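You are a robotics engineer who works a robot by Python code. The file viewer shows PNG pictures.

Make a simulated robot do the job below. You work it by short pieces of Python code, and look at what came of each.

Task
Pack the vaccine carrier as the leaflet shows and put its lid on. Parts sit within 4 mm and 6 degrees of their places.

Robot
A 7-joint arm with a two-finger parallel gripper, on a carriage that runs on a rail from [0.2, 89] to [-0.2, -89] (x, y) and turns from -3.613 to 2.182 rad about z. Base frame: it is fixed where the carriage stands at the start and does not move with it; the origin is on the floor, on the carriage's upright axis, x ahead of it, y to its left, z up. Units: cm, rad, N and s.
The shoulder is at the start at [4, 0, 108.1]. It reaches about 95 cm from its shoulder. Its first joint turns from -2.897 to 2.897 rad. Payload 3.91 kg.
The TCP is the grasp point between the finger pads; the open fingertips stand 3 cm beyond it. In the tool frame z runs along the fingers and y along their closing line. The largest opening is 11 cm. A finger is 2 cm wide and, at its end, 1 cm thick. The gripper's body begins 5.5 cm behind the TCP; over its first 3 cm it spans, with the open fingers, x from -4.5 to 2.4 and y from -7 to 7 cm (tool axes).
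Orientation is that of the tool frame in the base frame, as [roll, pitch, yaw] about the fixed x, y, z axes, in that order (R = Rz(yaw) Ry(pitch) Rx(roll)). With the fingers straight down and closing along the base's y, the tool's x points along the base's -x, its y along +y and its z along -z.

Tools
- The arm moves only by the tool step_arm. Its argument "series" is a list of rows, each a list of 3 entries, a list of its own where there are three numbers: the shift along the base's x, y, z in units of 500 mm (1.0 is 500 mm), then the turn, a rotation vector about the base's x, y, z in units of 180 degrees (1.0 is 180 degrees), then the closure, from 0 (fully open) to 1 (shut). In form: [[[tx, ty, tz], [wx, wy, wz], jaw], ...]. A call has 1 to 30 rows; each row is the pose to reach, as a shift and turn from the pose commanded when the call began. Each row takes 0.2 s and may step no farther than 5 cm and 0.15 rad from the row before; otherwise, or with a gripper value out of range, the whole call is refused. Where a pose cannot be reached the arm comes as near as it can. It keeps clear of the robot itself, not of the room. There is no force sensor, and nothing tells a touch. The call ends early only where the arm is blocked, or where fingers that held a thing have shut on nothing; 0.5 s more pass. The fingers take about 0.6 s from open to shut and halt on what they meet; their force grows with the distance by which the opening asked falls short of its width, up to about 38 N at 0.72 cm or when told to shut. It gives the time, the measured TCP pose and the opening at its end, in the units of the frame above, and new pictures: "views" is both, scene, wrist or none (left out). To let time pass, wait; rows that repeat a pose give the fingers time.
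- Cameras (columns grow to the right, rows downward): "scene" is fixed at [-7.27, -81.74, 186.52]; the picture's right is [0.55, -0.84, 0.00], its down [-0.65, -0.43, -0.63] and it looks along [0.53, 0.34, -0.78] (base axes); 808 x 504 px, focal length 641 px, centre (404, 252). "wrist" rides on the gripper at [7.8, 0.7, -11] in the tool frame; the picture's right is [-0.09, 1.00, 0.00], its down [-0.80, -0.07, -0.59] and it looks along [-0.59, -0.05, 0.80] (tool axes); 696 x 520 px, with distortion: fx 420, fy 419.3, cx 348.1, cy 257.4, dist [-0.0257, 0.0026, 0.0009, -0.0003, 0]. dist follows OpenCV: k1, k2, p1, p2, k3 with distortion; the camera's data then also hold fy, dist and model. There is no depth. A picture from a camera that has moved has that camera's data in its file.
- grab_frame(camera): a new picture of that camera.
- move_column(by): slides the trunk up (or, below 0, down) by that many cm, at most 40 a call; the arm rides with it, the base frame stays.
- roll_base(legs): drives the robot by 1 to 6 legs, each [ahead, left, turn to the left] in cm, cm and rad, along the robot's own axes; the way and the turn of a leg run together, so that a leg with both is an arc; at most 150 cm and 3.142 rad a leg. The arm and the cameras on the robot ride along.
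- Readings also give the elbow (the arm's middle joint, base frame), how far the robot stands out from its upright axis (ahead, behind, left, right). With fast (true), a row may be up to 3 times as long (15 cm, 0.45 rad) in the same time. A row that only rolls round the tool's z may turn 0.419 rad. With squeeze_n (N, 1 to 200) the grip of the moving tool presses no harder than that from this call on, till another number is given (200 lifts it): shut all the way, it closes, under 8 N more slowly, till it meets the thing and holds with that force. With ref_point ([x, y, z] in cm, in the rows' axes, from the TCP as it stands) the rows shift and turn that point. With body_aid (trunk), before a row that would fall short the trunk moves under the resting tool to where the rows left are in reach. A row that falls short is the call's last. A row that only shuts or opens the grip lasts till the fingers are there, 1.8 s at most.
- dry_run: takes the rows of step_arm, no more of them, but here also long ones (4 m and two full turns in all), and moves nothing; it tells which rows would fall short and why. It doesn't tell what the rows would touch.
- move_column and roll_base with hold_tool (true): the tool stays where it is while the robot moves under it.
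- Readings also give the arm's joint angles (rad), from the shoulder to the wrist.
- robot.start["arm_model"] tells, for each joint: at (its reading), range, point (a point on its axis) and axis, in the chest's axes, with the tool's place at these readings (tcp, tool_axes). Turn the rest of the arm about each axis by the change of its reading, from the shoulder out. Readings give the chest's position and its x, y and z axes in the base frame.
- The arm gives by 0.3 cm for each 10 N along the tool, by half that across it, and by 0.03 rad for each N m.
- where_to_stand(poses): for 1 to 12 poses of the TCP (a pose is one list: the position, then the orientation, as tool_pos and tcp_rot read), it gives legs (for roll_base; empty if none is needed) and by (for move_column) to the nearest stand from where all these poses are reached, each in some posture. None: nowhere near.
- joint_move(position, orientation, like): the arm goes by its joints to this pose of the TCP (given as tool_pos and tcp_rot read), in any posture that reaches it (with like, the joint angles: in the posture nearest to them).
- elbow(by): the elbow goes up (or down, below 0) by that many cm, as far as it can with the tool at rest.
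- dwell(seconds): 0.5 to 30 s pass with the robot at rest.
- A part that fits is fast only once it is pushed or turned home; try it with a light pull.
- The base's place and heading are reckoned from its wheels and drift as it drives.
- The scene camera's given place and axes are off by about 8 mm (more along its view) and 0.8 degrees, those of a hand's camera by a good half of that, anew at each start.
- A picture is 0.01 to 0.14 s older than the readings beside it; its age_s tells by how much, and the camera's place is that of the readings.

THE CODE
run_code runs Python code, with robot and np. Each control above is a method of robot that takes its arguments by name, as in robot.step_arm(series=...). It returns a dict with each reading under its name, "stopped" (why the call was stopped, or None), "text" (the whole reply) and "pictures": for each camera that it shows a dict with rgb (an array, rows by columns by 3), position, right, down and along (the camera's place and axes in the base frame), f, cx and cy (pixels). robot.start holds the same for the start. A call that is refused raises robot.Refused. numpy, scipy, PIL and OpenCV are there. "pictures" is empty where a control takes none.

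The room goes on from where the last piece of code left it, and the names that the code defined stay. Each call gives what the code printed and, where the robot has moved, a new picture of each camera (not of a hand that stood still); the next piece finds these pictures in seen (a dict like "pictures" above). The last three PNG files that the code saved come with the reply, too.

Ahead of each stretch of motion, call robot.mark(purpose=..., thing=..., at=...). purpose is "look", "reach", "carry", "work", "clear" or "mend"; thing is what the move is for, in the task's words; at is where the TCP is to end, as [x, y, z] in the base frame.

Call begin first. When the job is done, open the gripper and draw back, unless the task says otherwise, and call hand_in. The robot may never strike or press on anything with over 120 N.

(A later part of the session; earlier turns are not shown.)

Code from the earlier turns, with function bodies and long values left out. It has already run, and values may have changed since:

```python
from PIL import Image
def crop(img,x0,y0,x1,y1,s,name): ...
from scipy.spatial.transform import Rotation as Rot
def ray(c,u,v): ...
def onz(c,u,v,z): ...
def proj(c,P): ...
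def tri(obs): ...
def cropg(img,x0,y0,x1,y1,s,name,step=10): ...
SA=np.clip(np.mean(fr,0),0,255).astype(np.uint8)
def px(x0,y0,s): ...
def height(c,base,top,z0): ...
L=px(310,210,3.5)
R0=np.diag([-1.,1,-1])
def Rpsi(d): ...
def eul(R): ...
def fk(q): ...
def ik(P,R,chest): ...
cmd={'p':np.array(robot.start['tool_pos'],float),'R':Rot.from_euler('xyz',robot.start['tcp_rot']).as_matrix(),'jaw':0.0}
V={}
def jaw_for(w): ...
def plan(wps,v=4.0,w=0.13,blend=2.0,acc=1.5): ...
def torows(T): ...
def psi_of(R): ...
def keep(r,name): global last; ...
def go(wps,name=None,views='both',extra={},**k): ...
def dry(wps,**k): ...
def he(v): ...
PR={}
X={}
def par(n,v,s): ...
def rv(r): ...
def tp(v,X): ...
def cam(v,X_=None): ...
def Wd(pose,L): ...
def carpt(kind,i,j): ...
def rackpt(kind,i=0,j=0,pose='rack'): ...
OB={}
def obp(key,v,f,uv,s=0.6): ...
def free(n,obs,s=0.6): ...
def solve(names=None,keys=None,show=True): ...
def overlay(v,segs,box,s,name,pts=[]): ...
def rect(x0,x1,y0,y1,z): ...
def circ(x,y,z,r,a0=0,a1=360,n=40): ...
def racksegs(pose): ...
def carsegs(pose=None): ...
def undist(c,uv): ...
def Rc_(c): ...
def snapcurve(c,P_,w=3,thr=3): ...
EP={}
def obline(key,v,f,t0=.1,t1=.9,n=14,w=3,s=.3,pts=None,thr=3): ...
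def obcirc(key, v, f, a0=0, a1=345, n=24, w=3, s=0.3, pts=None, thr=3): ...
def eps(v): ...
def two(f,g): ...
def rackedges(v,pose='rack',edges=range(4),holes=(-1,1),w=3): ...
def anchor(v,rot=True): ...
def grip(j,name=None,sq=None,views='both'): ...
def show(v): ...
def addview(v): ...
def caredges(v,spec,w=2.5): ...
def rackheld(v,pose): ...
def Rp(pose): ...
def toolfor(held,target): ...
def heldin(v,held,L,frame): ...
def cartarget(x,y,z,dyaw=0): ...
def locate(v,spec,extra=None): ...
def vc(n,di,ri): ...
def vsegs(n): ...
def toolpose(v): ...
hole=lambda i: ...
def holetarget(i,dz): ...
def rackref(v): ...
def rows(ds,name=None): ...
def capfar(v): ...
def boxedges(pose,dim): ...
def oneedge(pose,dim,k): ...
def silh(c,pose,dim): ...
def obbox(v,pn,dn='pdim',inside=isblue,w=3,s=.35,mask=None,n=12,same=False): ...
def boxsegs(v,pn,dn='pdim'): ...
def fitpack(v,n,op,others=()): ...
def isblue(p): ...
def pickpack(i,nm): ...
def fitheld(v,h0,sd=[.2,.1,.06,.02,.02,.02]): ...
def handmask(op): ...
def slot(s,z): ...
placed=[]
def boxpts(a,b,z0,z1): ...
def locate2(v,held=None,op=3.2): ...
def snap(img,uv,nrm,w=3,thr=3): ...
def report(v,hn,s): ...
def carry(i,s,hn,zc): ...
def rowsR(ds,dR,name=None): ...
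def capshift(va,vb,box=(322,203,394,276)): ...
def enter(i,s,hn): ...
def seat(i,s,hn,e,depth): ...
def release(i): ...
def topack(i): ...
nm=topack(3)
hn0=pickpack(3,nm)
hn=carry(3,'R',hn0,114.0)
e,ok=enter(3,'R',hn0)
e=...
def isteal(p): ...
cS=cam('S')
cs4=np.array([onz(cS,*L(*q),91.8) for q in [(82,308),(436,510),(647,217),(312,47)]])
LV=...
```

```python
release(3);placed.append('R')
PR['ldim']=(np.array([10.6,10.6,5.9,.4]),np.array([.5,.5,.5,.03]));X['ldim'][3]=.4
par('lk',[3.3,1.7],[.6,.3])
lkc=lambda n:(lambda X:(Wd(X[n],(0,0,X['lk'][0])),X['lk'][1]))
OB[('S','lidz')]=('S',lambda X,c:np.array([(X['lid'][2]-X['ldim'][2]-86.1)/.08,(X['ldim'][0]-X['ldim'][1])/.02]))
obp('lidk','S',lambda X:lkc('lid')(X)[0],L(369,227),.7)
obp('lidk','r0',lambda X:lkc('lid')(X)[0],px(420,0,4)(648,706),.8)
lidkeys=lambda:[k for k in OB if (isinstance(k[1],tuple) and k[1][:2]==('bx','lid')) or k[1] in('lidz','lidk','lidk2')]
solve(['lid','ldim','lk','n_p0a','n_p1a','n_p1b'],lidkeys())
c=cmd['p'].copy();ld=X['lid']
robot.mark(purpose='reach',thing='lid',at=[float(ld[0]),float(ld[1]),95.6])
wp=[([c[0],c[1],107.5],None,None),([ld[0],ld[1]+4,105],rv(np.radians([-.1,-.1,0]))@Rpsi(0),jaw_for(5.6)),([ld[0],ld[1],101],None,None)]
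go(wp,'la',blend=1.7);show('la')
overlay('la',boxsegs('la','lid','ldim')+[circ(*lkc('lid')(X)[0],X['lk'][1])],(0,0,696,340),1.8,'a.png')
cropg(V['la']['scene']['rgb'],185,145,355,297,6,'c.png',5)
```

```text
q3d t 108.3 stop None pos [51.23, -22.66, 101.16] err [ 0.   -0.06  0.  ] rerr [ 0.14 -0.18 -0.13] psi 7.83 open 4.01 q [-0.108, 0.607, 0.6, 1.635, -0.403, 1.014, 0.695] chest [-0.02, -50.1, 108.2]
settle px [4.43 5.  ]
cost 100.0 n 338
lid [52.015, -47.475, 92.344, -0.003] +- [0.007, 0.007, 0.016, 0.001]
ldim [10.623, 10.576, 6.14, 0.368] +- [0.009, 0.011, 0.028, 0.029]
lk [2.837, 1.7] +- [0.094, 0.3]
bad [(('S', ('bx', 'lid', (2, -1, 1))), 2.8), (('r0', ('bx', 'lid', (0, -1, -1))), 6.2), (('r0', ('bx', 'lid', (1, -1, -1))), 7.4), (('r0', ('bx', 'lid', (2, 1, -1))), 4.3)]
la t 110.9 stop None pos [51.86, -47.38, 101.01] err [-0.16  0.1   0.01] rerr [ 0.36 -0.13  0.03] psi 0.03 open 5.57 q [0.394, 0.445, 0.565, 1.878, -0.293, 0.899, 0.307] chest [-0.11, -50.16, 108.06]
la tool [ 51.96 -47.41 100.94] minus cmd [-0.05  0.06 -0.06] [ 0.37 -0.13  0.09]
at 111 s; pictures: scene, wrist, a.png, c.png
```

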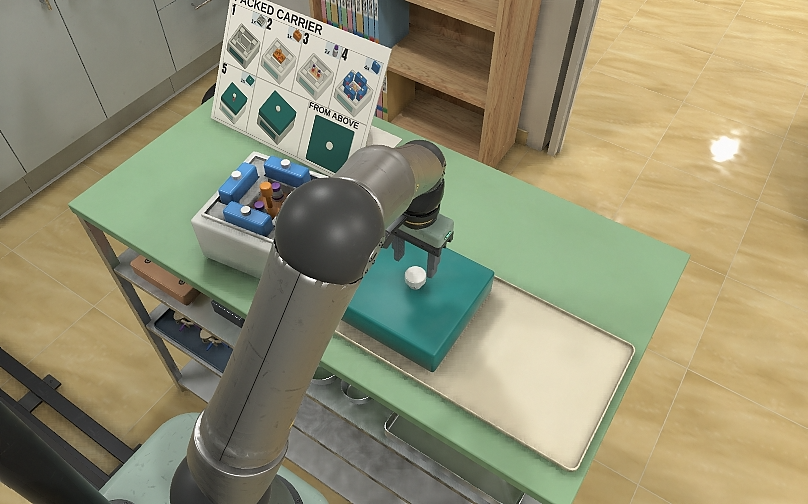

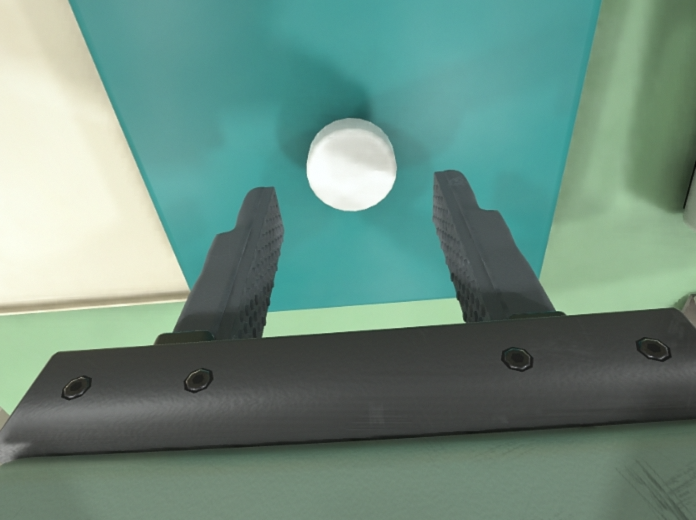

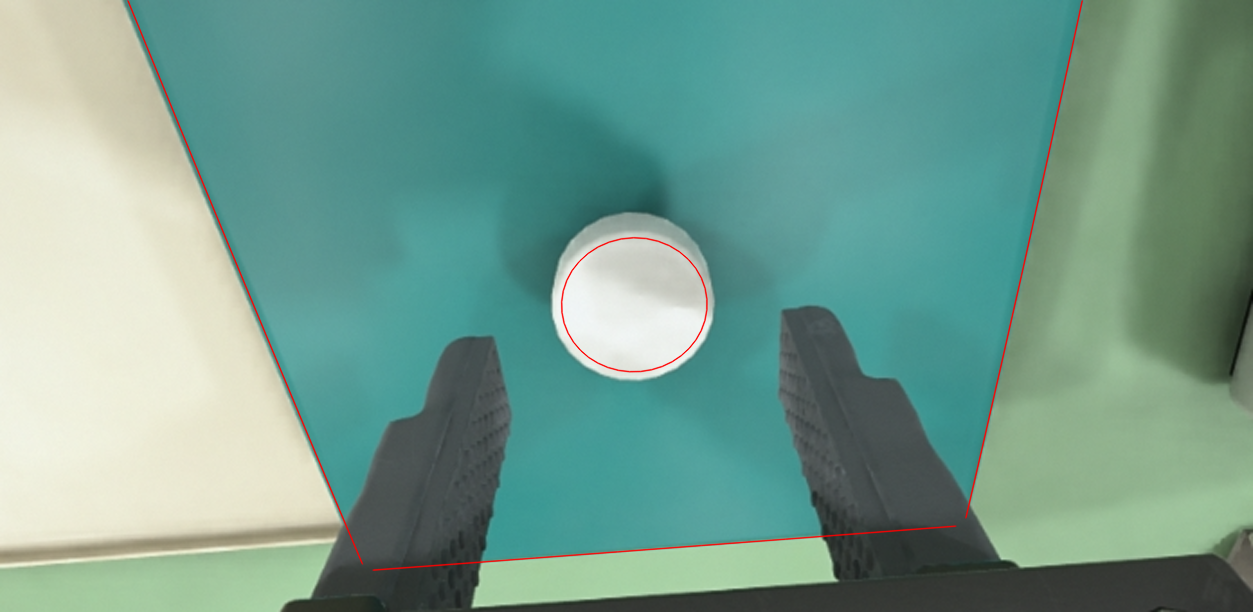

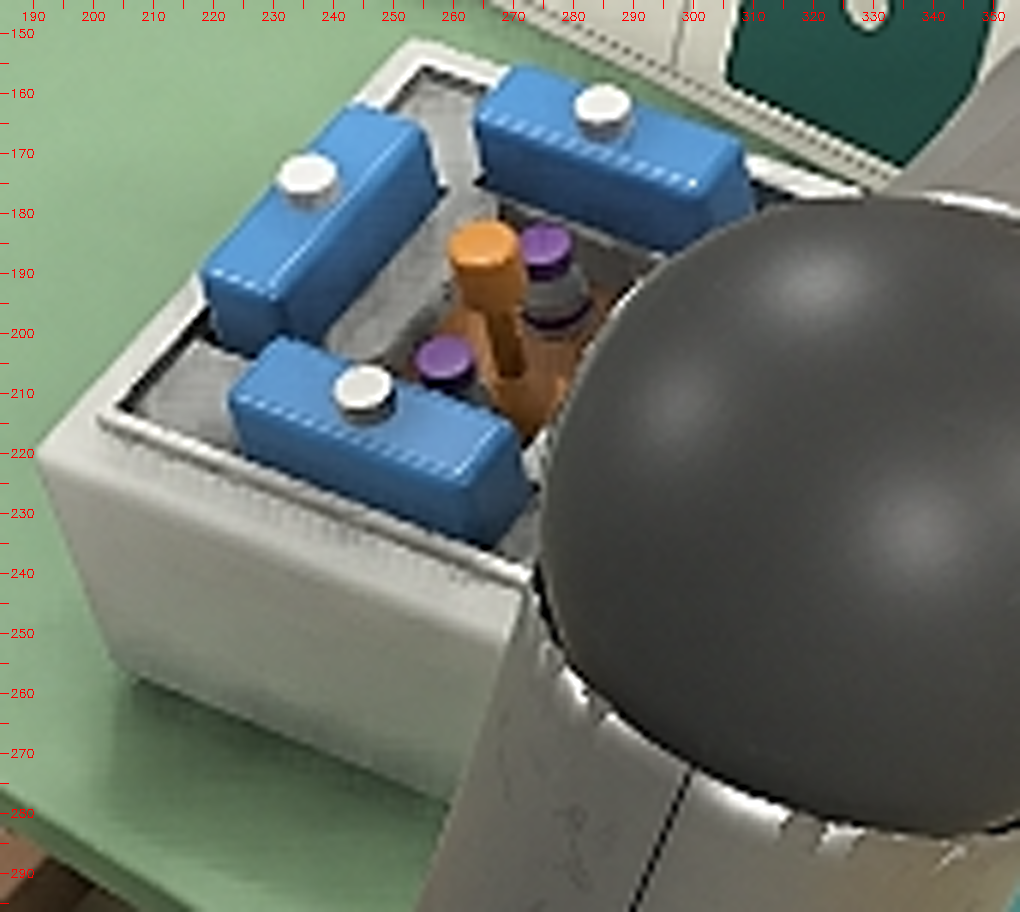

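```python
X['lk'][1]=1.85;LV['la']=5.6
for w in(4,2.5):
    obbox('la','lid','ldim',isteal,w=w,mask=handmask(5.6),n=24)
    obcirc('lidk2','la',lkc('lid'),-80,80,16,w=w);obcirc('lidk2','r0',lkc('lid'),-10,120,14,w=w)
    solve(['lid','ldim','lk','n_p0a','n_p1a','n_p1b','n_la'],lidkeys(),show=w<3 and ['lid','ldim','lk','n_la'])
anchor('la',rot=False);ld=X['lid']
go([([ld[0],ld[1],ld[2]+3.6],None,jaw_for(5.0))],'lb')
for w in(7,2.5):
    obbox('lb','lid','ldim',isteal,w=w,mask=handmask(5.0),n=24);obcirc('lidk2','lb',lkc('lid'),-70,70,16,w=w)
    solve(['lid','ldim','lk','n_p0a','n_p1a','n_p1b','n_la','n_lb'],lidkeys(),show=w<3 and ['lid','ldim','lk','n_la','n_lb'])
show('lb')
p_,R=tp('lb',X);H=R@R0.T;h=H.T@(X['lid'][:3]-p_);w_=Rot.from_matrix(H.T@Rp(X['lid'])).as_rotvec();print(h,w_)
assert abs(h[1])<.25 and abs(h[0])<.3
grip(1,'lc',sq=200)
overlay('lb',boxsegs('lb','lid','ldim')+[circ(*lkc('lid')(X)[0],X['lk'][1])],(0,0,696,340),1.8,'a.png',eps('lb'))
```

```text
cost 105.5 n 420
lid [52.015, -47.483, 92.348, -0.003] +- [0.007, 0.007, 0.015, 0.001]
ldim [10.62, 10.588, 6.13, 0.371] +- [0.009, 0.011, 0.028, 0.029]
lk [2.885, 1.87] +- [0.032, 0.015]
n_la [0.002, 0.018, -0.079, 0.001, -0.003, -0.001] +- [0.022, 0.014, 0.024, 0.001, 0.001, 0.002]
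bad [(('S', ('bx', 'lid', (2, -1, 1))), 2.8), (('r0', ('bx', 'lid', (0, -1, -1))), 6.6), (('r0', ('bx', 'lid', (1, -1, -1))), 7.2), (('r0', ('bx', 'lid', (2, 1, -1))), 4.6)]
anchor shift [-0.05  0.08 -0.14] [ 0.43 -0.33  0.06]
lb t 112.2 stop None pos [51.94, -47.36, 96.13] err [-0.08  0.12  0.18] rerr [ 0.25 -0.13 -0.03] psi -0.03 open 5.09 q [0.354, 0.522, 0.518, 1.916, -0.349, 0.791, 0.351] chest [-0.13, -50.16, 108.06]
cost 108.1 n 475
lid [52.014, -47.483, 92.352, -0.002] +- [0.006, 0.007, 0.015, 0.001]
ldim [10.619, 10.59, 6.13, 0.37] +- [0.009, 0.01, 0.028, 0.029]
lk [2.893, 1.862] +- [0.03, 0.012]
n_la [-0.005, 0.018, -0.073, 0.001, -0.004, -0.001] +- [0.021, 0.014, 0.023, 0.001, 0.001, 0.002]
n_lb [-0.023, -0.038, -0.062, 0.002, -0.001, -0.001] +- [0.021, 0.01, 0.019, 0.001, 0.002, 0.002]
bad [(('S', ('bx', 'lid', (2, -1, 1))), 2.8), (('r0', ('bx', 'lid', (0, -1, -1))), 6.6), (('r0', ('bx', 'lid', (1, -1, -1))), 7.2), (('r0', ('bx', 'lid', (2, 1, -1))), 4.6)]
lb tool [ 52.   -47.44  96.05] minus cmd [-0.02  0.04  0.1 ] [ 0.33 -0.13 -0.03]
[ 0.   -0.06 -3.7 ] [-0.  0. -0.]
lc t 113.1 stop None pos [51.93, -47.36, 96.13] err [-0.09  0.12  0.18] rerr [ 0.25 -0.13 -0.03] psi -0.03 open 3.7 q [0.354, 0.522, 0.518, 1.916, -0.349, 0.791, 0.351] chest [-0.12, -50.16, 108.06]
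at 113 s; pictures: scene, wrist, a.png
```

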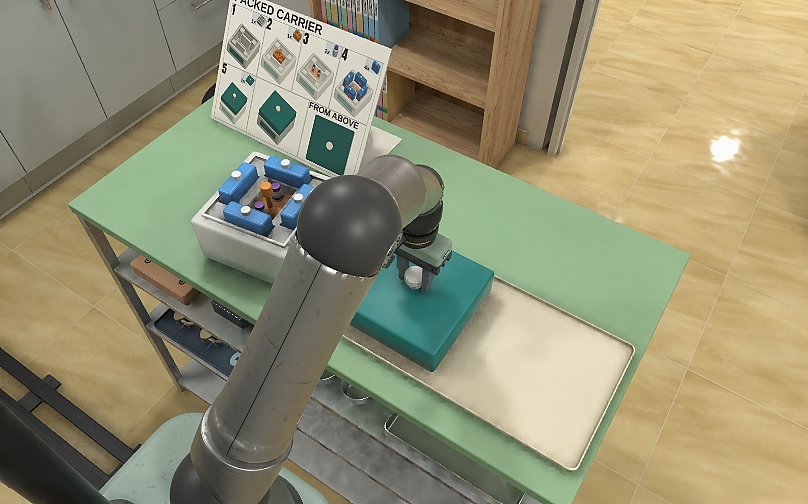

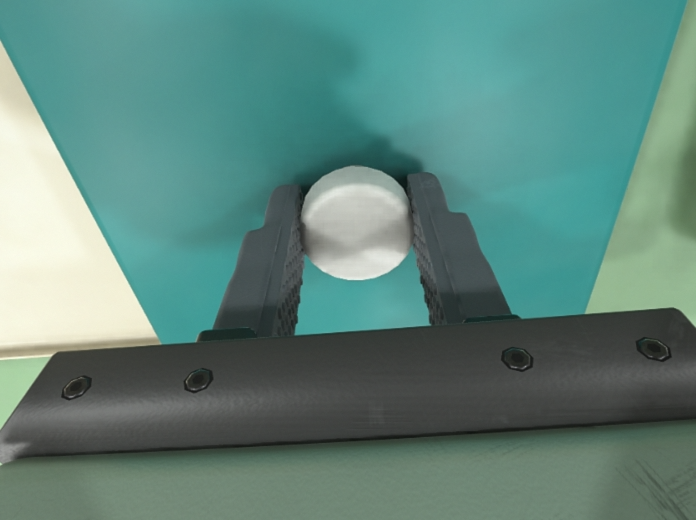

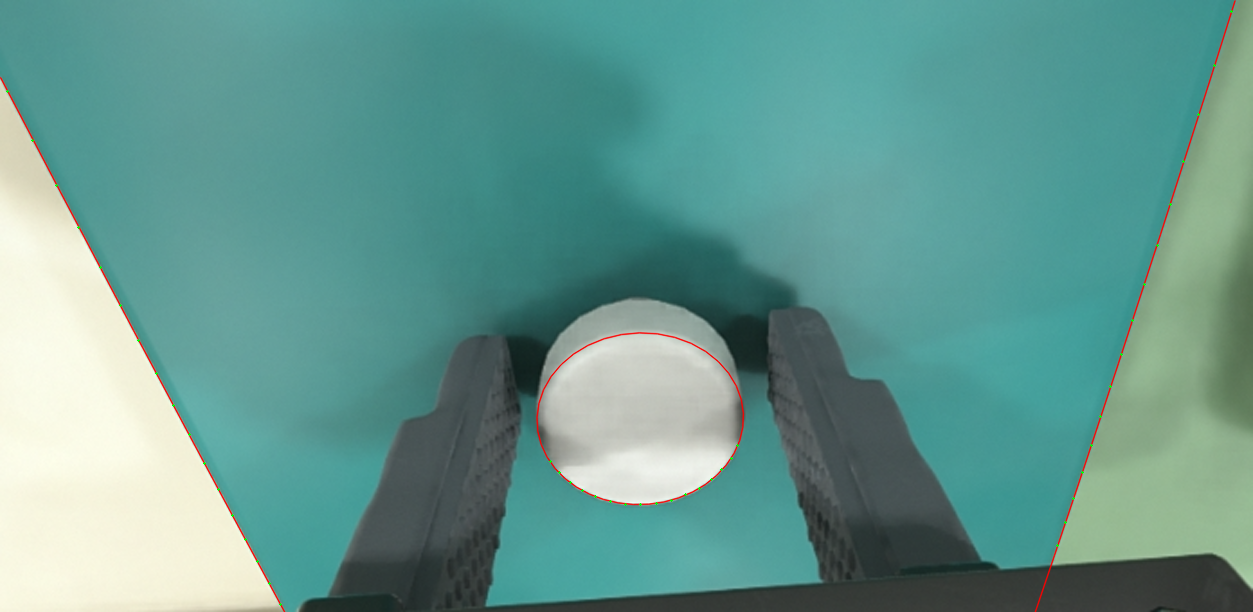

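```python
def fitlid(v,h0,sd=[.1,.1,.05,.01,.005,.005]):
    n='hl'+v;par(n,h0,sd)
    for w in(7,2.5):
        obbox('T:'+v,n,'ldim',isteal,w=w,mask=handmask(3.7),n=24);obcirc('lidk3','T:'+v,lkc(n),-65,65,16,w=w)
        solve([n],[k for k in OB if k[0]=='T:'+v],show=w<3)
    return n
hl=fitlid('lc',np.r_[h,w_[2],w_[0],w_[1]])
LH=X['ldim'][2]
P_,R_=toolfor(X[hl],cartarget(0,0,LH+5.0));print(P_,psi_of(R_))
anchor('lb',rot=True)
c=cmd['p'].copy()
robot.mark(purpose='carry',thing='lid',at=[float(P_[0]),float(P_[1]),float(P_[2]-5)])
wp=[([c[0],c[1],113],None,None),([P_[0],P_[1]-2,114],R_,None),(P_,None,None)]
T=dry(wp,blend=2.5,v=3.2,acc=.9);print(T[:,:3])
go(wp,'ma',blend=2.5,v=3.2,acc=.9);show('ma')
hl2=fitlid('ma',X[hl])
print(heldin('ma',X[hl2],(0,0,-LH),X['car']))
cropg(V['ma']['scene']['rgb'],170,110,370,300,5,'c.png',5)
```

```text
cost 1.4 n 55
hllc [0.002, -0.015, -3.709, -0.002, -0.004, 0.005] +- [0.011, 0.005, 0.009, 0.002, 0.001, 0.002]
bad []
[ 50.3  -15.81 112.17] 8.135542290859338
anchor shift [-0.02  0.04  0.1 ] [ 0.33 -0.13 -0.03]
19 every row is in reach
[[ 52.   -47.44  96.56]
 [ 52.   -47.44  97.92]
 [ 52.   -47.44 100.13]
 [ 52.   -47.44 103.15]
 [ 52.   -47.44 106.18]
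 [ 51.99 -47.37 109.2 ]
 [ 51.94 -46.46 112.02]
 [ 51.78 -43.69 113.05]
 [ 51.61 -40.68 113.23]
 [ 51.44 -37.66 113.33]
 [ 51.26 -34.64 113.43]
 [ 51.09 -31.63 113.53]
 [ 50.92 -28.61 113.64]
 [ 50.74 -25.59 113.74]
 [ 50.57 -22.58 113.82]
 [ 50.41 -19.57 113.68]
 [ 50.33 -17.45 113.06]
 [ 50.31 -16.25 112.43]
 [ 50.3  -15.81 112.17]]
ma t 117.4 stop None pos [50.42, -15.93, 112.41] err [ 0.12 -0.12  0.24] rerr [-0.28  0.12 -0.31] psi 7.83 open 3.7 q [-0.208, 0.602, 0.693, 1.335, -0.384, 1.333, 0.757] chest [-0.13, -50.06, 108.21]
ma tool [ 50.55 -15.88 112.39] minus cmd [ 0.25 -0.07  0.22] [-0.31  0.05 -0.2 ]
cost 3.5 n 55
hlma [-0.006, -0.005, -3.702, -0.002, -0.004, 0.005] +- [0.011, 0.006, 0.009, 0.002, 0.001, 0.002]
bad []
(array([ 0.22, -0.15,  5.23]), array([-0.33,  0.11, -0.23]))
at 117 s; pictures: scene, wrist, c.png
```

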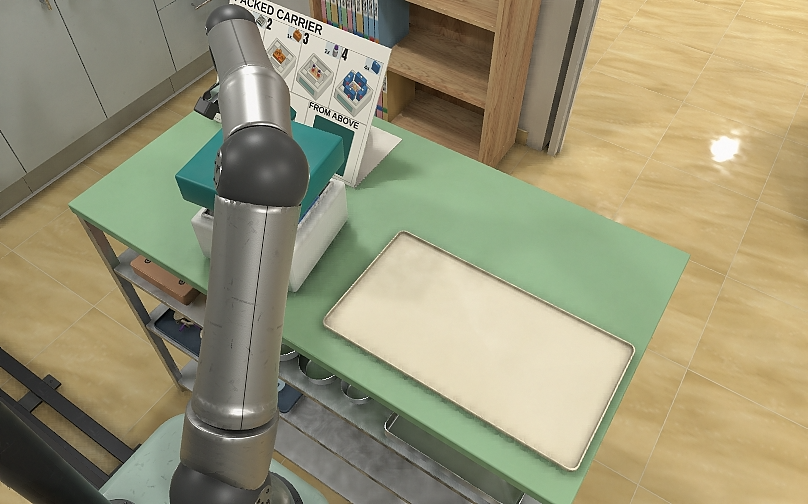

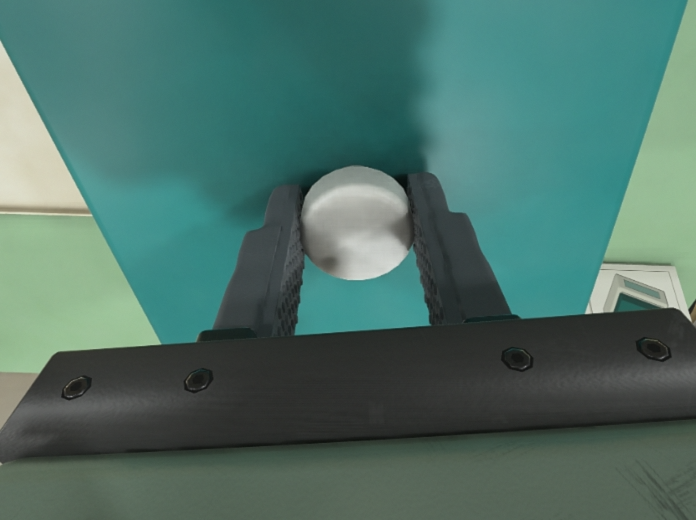

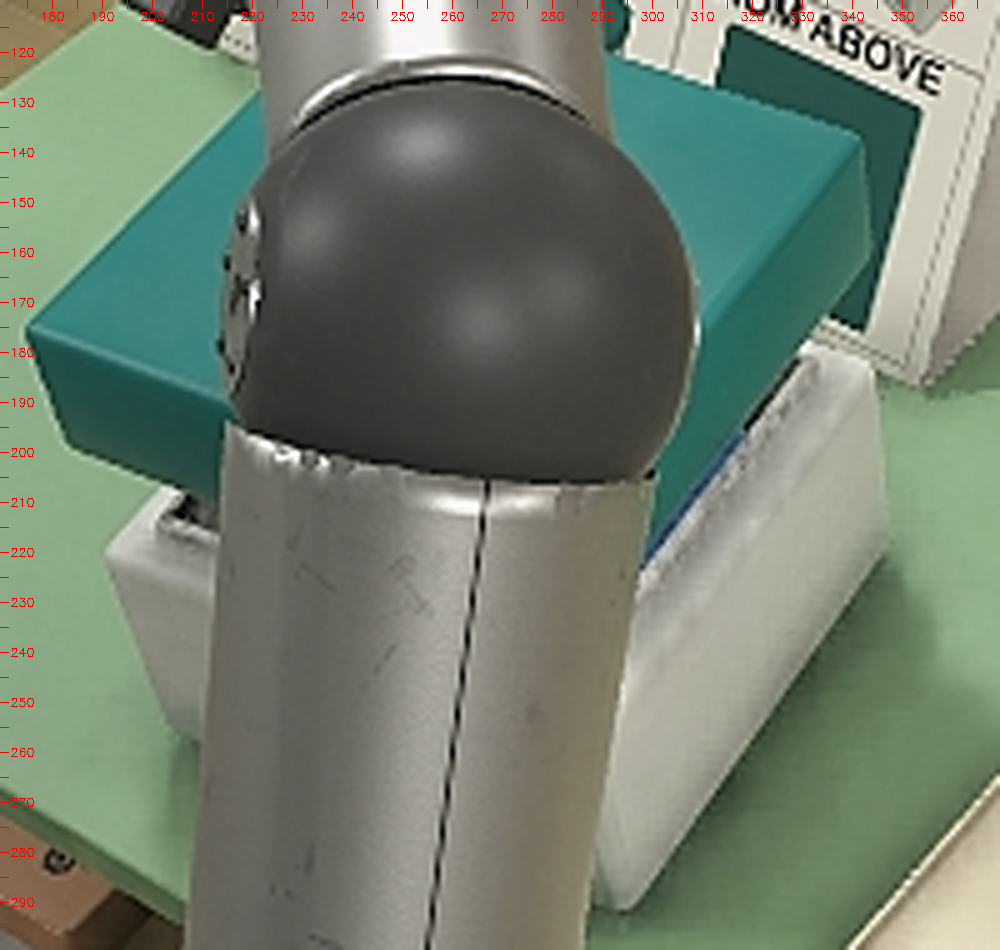

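```python
def tile(vs,boxes,s,name):
    ims=[]
    for v,b in zip(vs,boxes):
        cropg(V[v]['wrist']['rgb'],*b,s,'t.png',5);ims.append(np.array(Image.open('t.png')))
    Image.fromarray(np.concatenate(ims,0)).save(name)
tile(['c1','c2','ma'],[(576,255,696,315)]*3,8,'a.png')
tile(['q0a','q0b'],[(520,262,640,322)]*2,8,'b.png')
tile(['c1','c2','ma'],[(0,195,160,245)]*3,7,'c.png')
import os;os.remove('t.png')
```

```text
at 117 s; pictures: a.png, b.png, c.png
```

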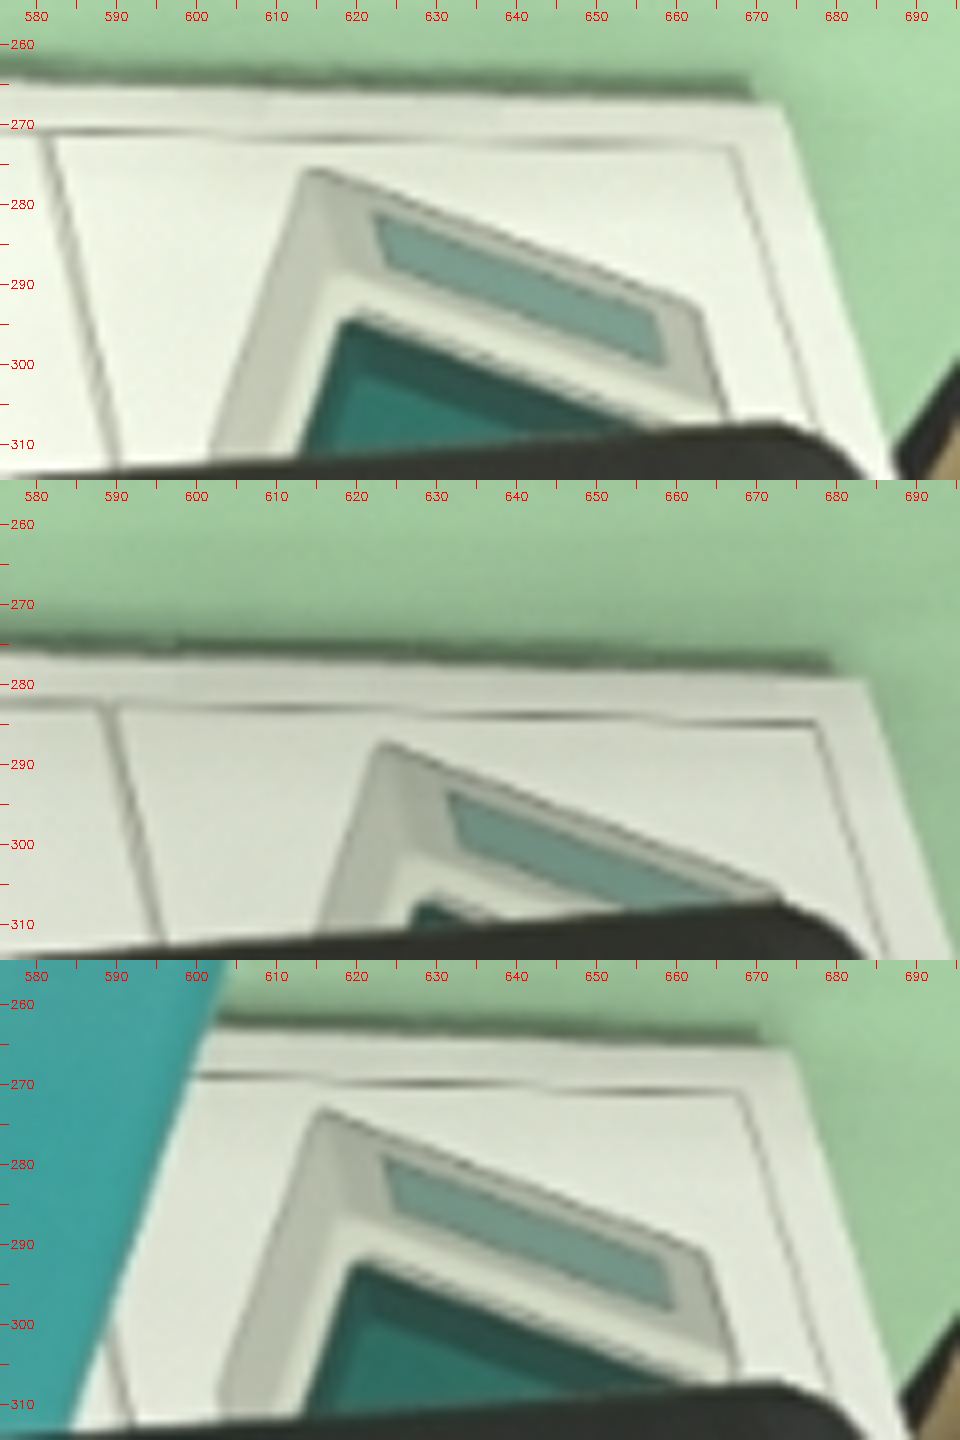

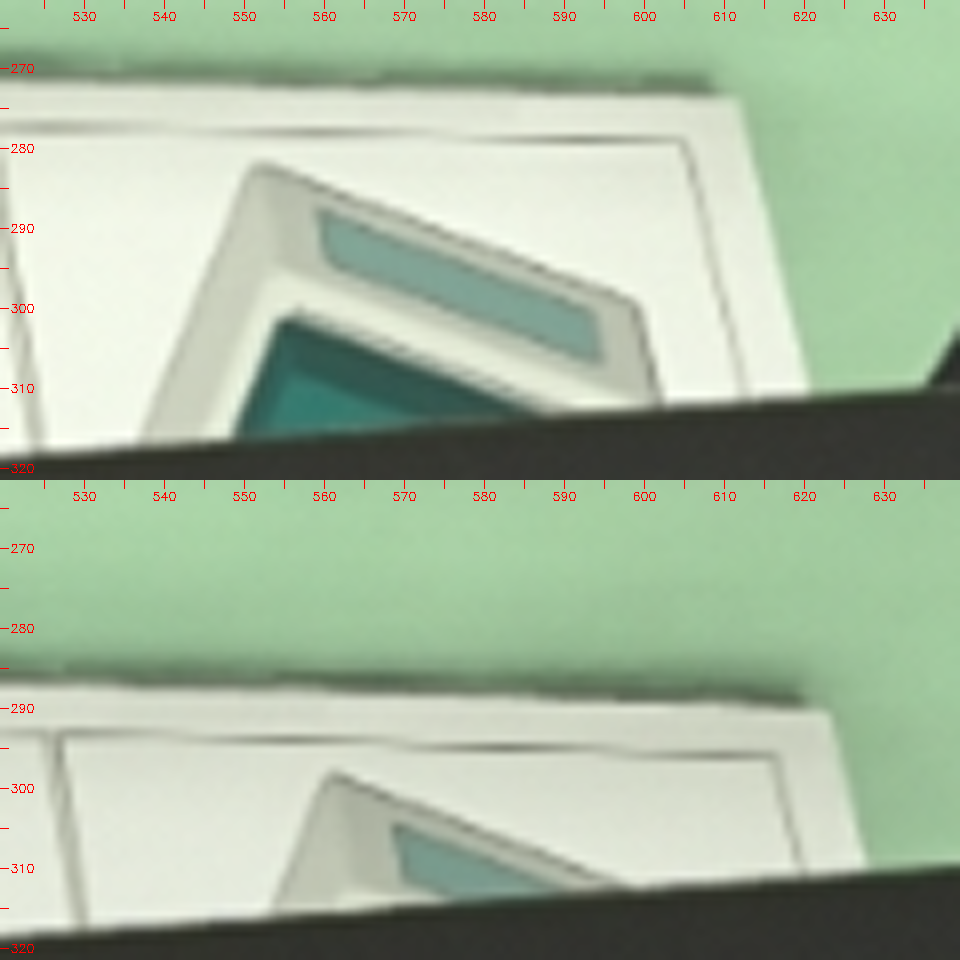

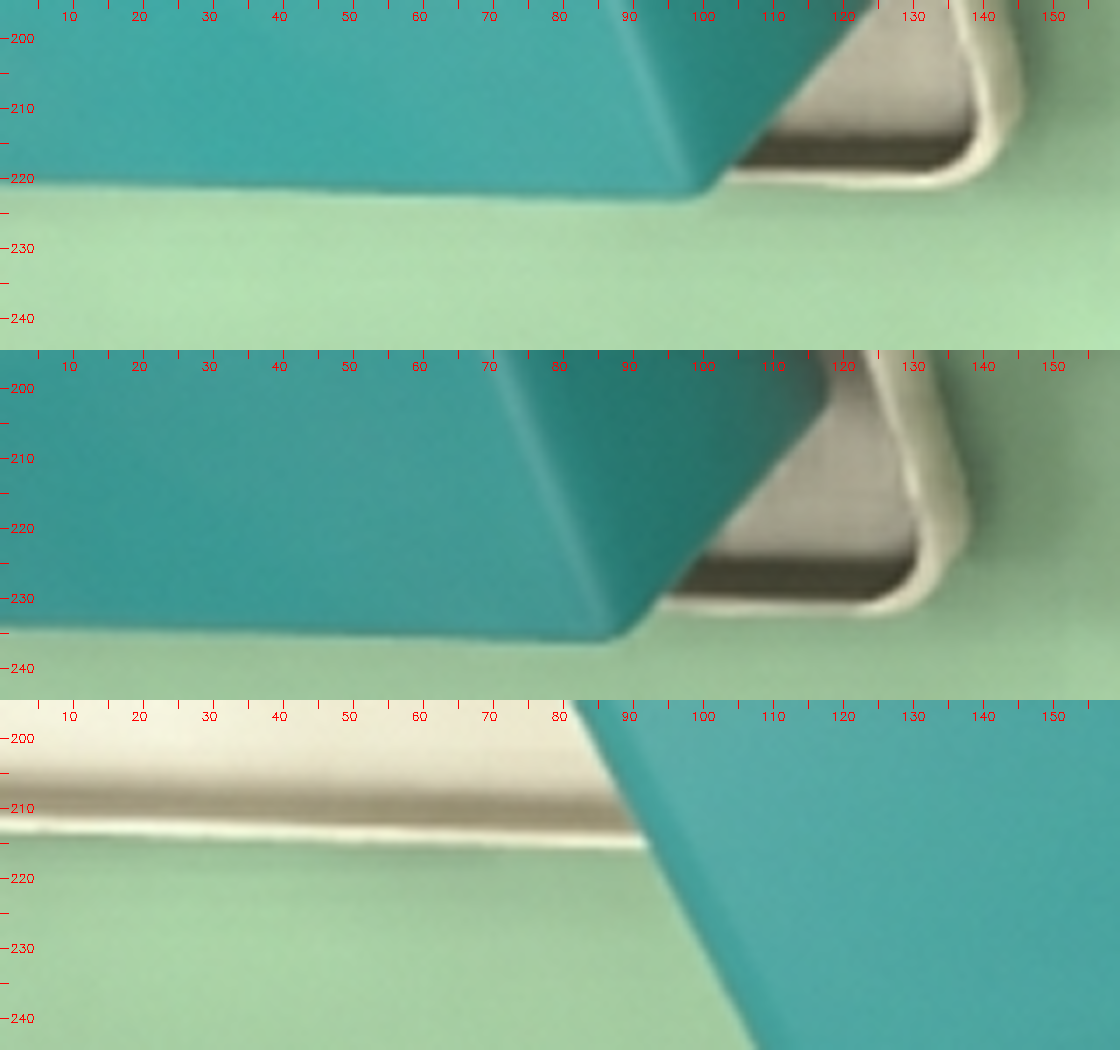

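```python
Qa=px(576,255,8);Qb=px(520,262,8);Qc=px(0,195,7)
LM={'lA':[(734,147),(816,245),(739,135),(683,141),(775,276)],'lB':[(372,212),(446,310),(382,194),(317,209),(391,341)],'lC':[(312,169),(385,263),(322,148),(259,163),(331,292)]}
for n,q in LM.items(): free(n,[('c1',Qa(*q[0])),('c2',Qa(*q[1])),('ma',Qa(*q[2])),('q0a',Qb(*q[3])),('q0b',Qb(*q[4]))],.35)
P_=onz(cam('c1'),*Qc(840,171),86.9);par('rim',[P_[0],86.9,0],[1,.3,.01])
rimf=lambda X:(np.array([X['rim'][0],-36,X['rim'][1]]),np.array([X['rim'][0]+12*X['rim'][2],-48,X['rim'][1]]))
obline('rim','c1',rimf,pts=[Qc(780,170),Qc(900,172)]);obline('rim','c2',rimf,pts=[Qc(720,248),Qc(860,251)]);obline('rim','ma',rimf,pts=[Qc(50,118),Qc(350,125),Qc(600,132)])
P_=onz(cam('c1'),15,375,85.7);print(P_);par('tedge',[P_[0],85.7,0],[2,.2,.005]);yy=P_[1]
tedf=lambda X:(np.array([X['tedge'][0],yy+6,X['tedge'][1]]),np.array([X['tedge'][0]+12*X['tedge'][2],yy-6,X['tedge'][1]]))
def tedge(v):
    c=cam(v);uv=proj(c,np.linspace(*tedf(X),30))[::-1];xs=np.array([6,10,14,18.]);ys=np.interp(xs,uv[:,0],uv[:,1])
    obline('ted',v,tedf,pts=snap(c['rgb'],np.c_[xs,ys],np.tile([0,1.],(4,1)),4))
for v in('c1','c2','ma','q0a','q3a'): tedge(v)
vs=['c1','c2','ma','q0a','q0b','q3a']
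lmn=['P_lA','P_lB','P_lC','rim','tedge']
notlid=lambda k:not(isinstance(k[1],tuple) and k[1][0]=='bx')
solve(lmn+['n_'+v for v in vs],[k for k in OB if k[0] in vs and notlid(k)],show=lmn+['n_ma','n_c1','n_c2'])
show('ma');print(heldin('ma',X[hl2],(0,0,-LH),X['car']))
```

```text
[ 92.88 -61.83  85.7 ]
cost 82.1 n 769
P_lA [70.5, 20.706, 86.928] +- [0.234, 0.28, 0.285]
P_lB [71.08, 15.211, 87.82] +- [0.215, 0.212, 0.25]
P_lC [70.741, 14.495, 87.276] +- [0.212, 0.206, 0.253]
rim [65.408, 86.955, 0.001] +- [0.185, 0.281, 0.004]
tedge [92.872, 85.691, -0.001] +- [0.28, 0.196, 0.005]
n_c1 [0.08, 0.018, -0.004, -0.001, -0.002, 0.0] +- [0.014, 0.014, 0.013, 0.001, 0.001, 0.0]
n_c2 [-0.084, 0.014, -0.012, 0.0, -0.002, 0.0] +- [0.012, 0.014, 0.012, 0.001, 0.001, 0.001]
n_ma [0.013, -0.005, 0.002, 0.001, 0.0, 0.001] +- [0.045, 0.055, 0.054, 0.001, 0.001, 0.001]
bad [(('c2', ('ce', 'N', 0.1)), 5.0), (('q0a', ('ce', 'N')), 3.3), (('q0b', ('ce', 'N')), 3.5), (('q3a', ('ce', 'w+y')), 3.6)]
ma tool [ 50.56 -15.88 112.39] minus cmd [ 0.27 -0.07  0.22] [-0.26  0.07 -0.16]
(array([ 0.23, -0.15,  5.23]), array([-0.28,  0.12, -0.2 ]))
at 117 s; pictures: none, as the robot has not moved
```

```python
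P_,R_=toolfor(X[hl2],cartarget(0,0,LH+5.23));p_,R=tp('ma',X);d=P_-p_;d[2]=0;print(d)
rowsR([d+[0,0,-z] for z in(.25,.9,1.9,2.9,3.55,3.8)],R_@R.T,'mb')
def rimobs(v):
    c=cam(v);A_,B_=rimf(X);uv=proj(c,np.linspace(A_+(A_-B_)*.2,B_+(B_-A_)*.5,30))[::-1];xs=np.arange(8,96,12.);ys=np.interp(xs,uv[:,0],uv[:,1])
    obline('rim',v,rimf,pts=snap(c['rgb'],np.c_[xs,ys],np.tile([0,1.],(len(xs),1)),3))
addview('mb');rimobs('mb');tedge('mb');show('mb');print(heldin('mb',X[hl2],(0,0,-LH),X['car']))
print([proj(cam('mb'),X['P_'+n]) for n in LM])
cropg(V['mb']['wrist']['rgb'],576,265,696,325,8,'a.png',5)
overlay('mb',[np.array(rimf(X)),np.array(tedf(X))],(0,215,160,405),5,'b.png',eps('mb'))
```

```text
[-0.26  0.06  0.  ]
mb t 118.8 stop None pos [50.06, -15.77, 108.37] err [ 0.02 -0.03  0.  ] rerr [-0.57  0.2  -0.51] psi 7.83 open 3.7 q [-0.211, 0.621, 0.672, 1.417, -0.396, 1.236, 0.778] chest [-0.11, -50.05, 108.21]
mb tool [ 50.21 -15.74 108.32] minus cmd [ 0.18 -0.   -0.05] [-0.56  0.18 -0.38]
(array([-0.11,  0.04,  1.15]), array([-0.28,  0.15, -0.21]))
[array([[688.89, 298.04]]), array([[641.14, 306.71]]), array([[633.11, 300.53]])]
at 119 s; pictures: scene, wrist, a.png, b.png
```

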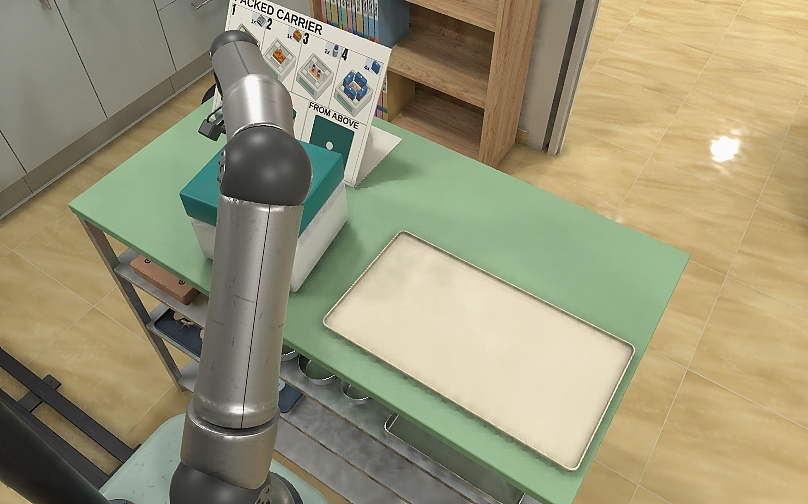

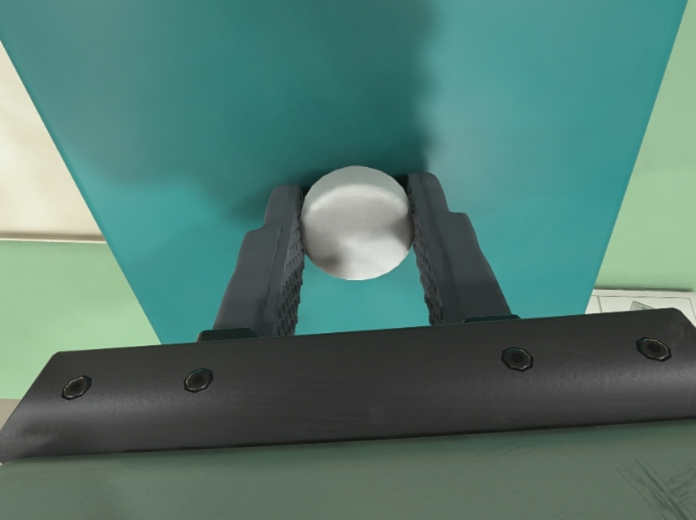

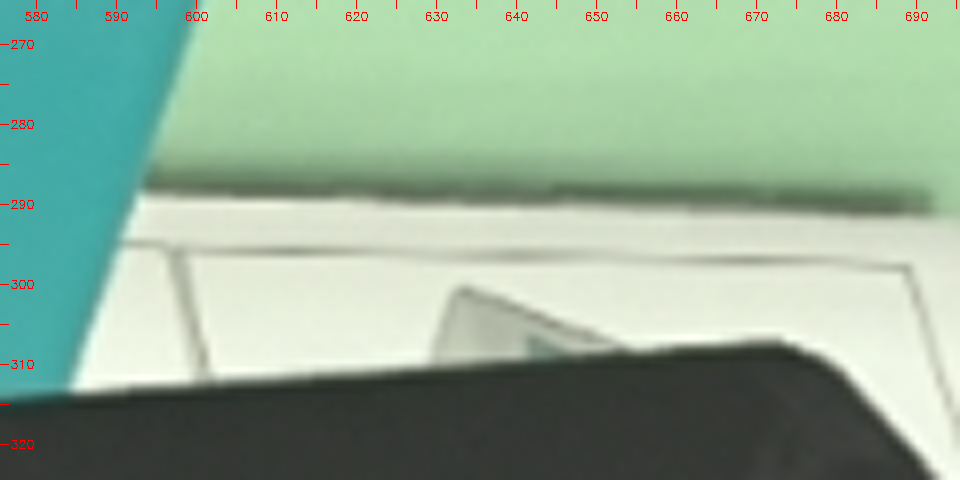

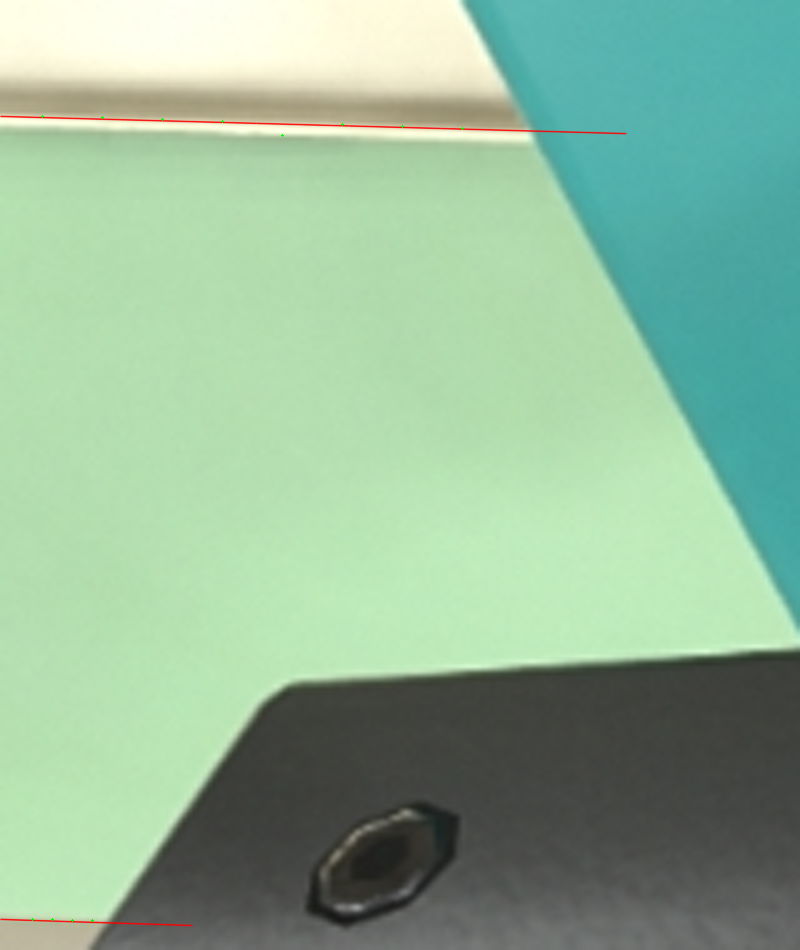

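```python
Q=px(576,265,8)
for n,q in {'lA':(909,267),'lB':(527,337),'lC':(461,288)}.items(): obp(n,'mb',lambda X,n=n:X['P_'+n],Q(*q),.35)
pts=EP[('mb','rim')];obline('rim','mb',rimf,pts=np.delete(pts,4,0))
vs.append('mb')
solve(lmn+['n_'+v for v in vs],[k for k in OB if k[0] in vs and notlid(k)],show=['n_ma','n_mb'])
hl3=fitlid('mb',X[hl2])
print(heldin('ma',X[hl2],(0,0,-LH),X['car']),heldin('mb',X[hl3],(0,0,-LH),X['car']))
def sceneov(v,segs,name,box=(170,120,370,300),s=5.5):
    global SA
    keepSA=SA;SA=V[v]['scene']['rgb'];overlay('S',segs,box,s,name);SA=keepSA
def lidworld(v,hl):
    p_,R=tp(v,X);H=R@R0.T;Rw=H@Rp(X[hl]);yaw=np.arctan2(Rw[1,0],Rw[0,0]);t=Rot.from_matrix(Rw@Rot.from_euler('z',-yaw).as_matrix()).as_rotvec()
    return np.r_[p_+H@X[hl][:3],yaw,t[0],t[1]]
X['tmp']=lidworld('mb',hl3);sceneov('mb',boxsegs('S','tmp','ldim'),'c.png');X.pop('tmp')
```

```text
cost 82.3 n 792
n_ma [0.011, -0.005, 0.002, 0.001, 0.0, 0.001] +- [0.042, 0.055, 0.054, 0.001, 0.001, 0.001]
n_mb [-0.0, 0.001, 0.003, -0.0, -0.0, -0.0] +- [0.039, 0.055, 0.053, 0.001, 0.001, 0.001]
bad [(('c2', ('ce', 'N', 0.1)), 5.0), (('q0a', ('ce', 'N')), 3.3), (('q0b', ('ce', 'N')), 3.5), (('q3a', ('ce', 'w+y')), 3.6)]
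cost 4.4 n 55
hlmb [-0.006, -0.005, -3.702, -0.002, -0.005, 0.005] +- [0.011, 0.006, 0.009, 0.002, 0.001, 0.002]
bad []
(array([ 0.22, -0.15,  5.23]), array([-0.28,  0.12, -0.2 ])) (array([-0.1 ,  0.03,  1.16]), array([-0.32,  0.13, -0.22]))
at 119 s; pictures: c.png
```

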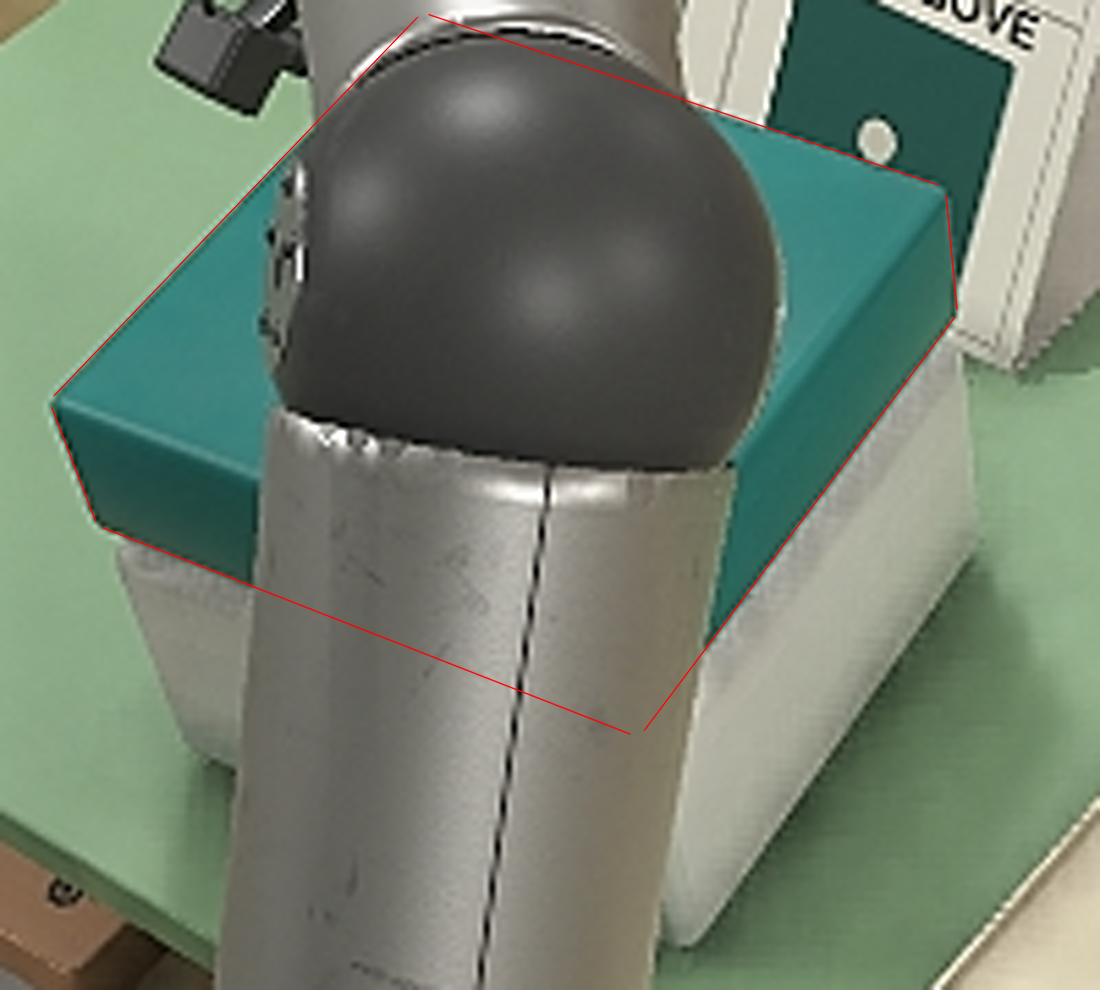

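```python
d=np.array([.09,-.01,0])
rows([d+[0,0,-z] for z in(.05,.25,.6,1.0,1.3)],'mc');show('mc')
hl4=fitlid('mc',X[hl3]);print(heldin('mc',X[hl4],(0,0,-LH),X['car']))
X['tmp']=lidworld('mc',hl4);sceneov('mc',boxsegs('S','tmp','ldim'),'c.png');X.pop('tmp')
```

```text
mc t 120.2 stop None pos [50.07, -15.85, 107.28] err [-0.06 -0.1   0.21] rerr [-0.31  0.06 -0.28] psi 8.06 open 3.7 q [-0.209, 0.628, 0.668, 1.44, -0.4, 1.206, 0.778] chest [-0.13, -50.05, 108.22]
mc tool [ 50.22 -15.9  107.18] minus cmd [ 0.1  -0.15  0.11] [-0.33  0.13 -0.2 ]
cost 4.2 n 55
hlmc [-0.009, -0.004, -3.701, -0.002, -0.005, 0.006] +- [0.011, 0.006, 0.009, 0.002, 0.001, 0.002]
bad []
(array([-0.11, -0.08,  0.02]), array([-0.07,  0.13, -0.04]))
at 120 s; pictures: scene, wrist, c.png
```

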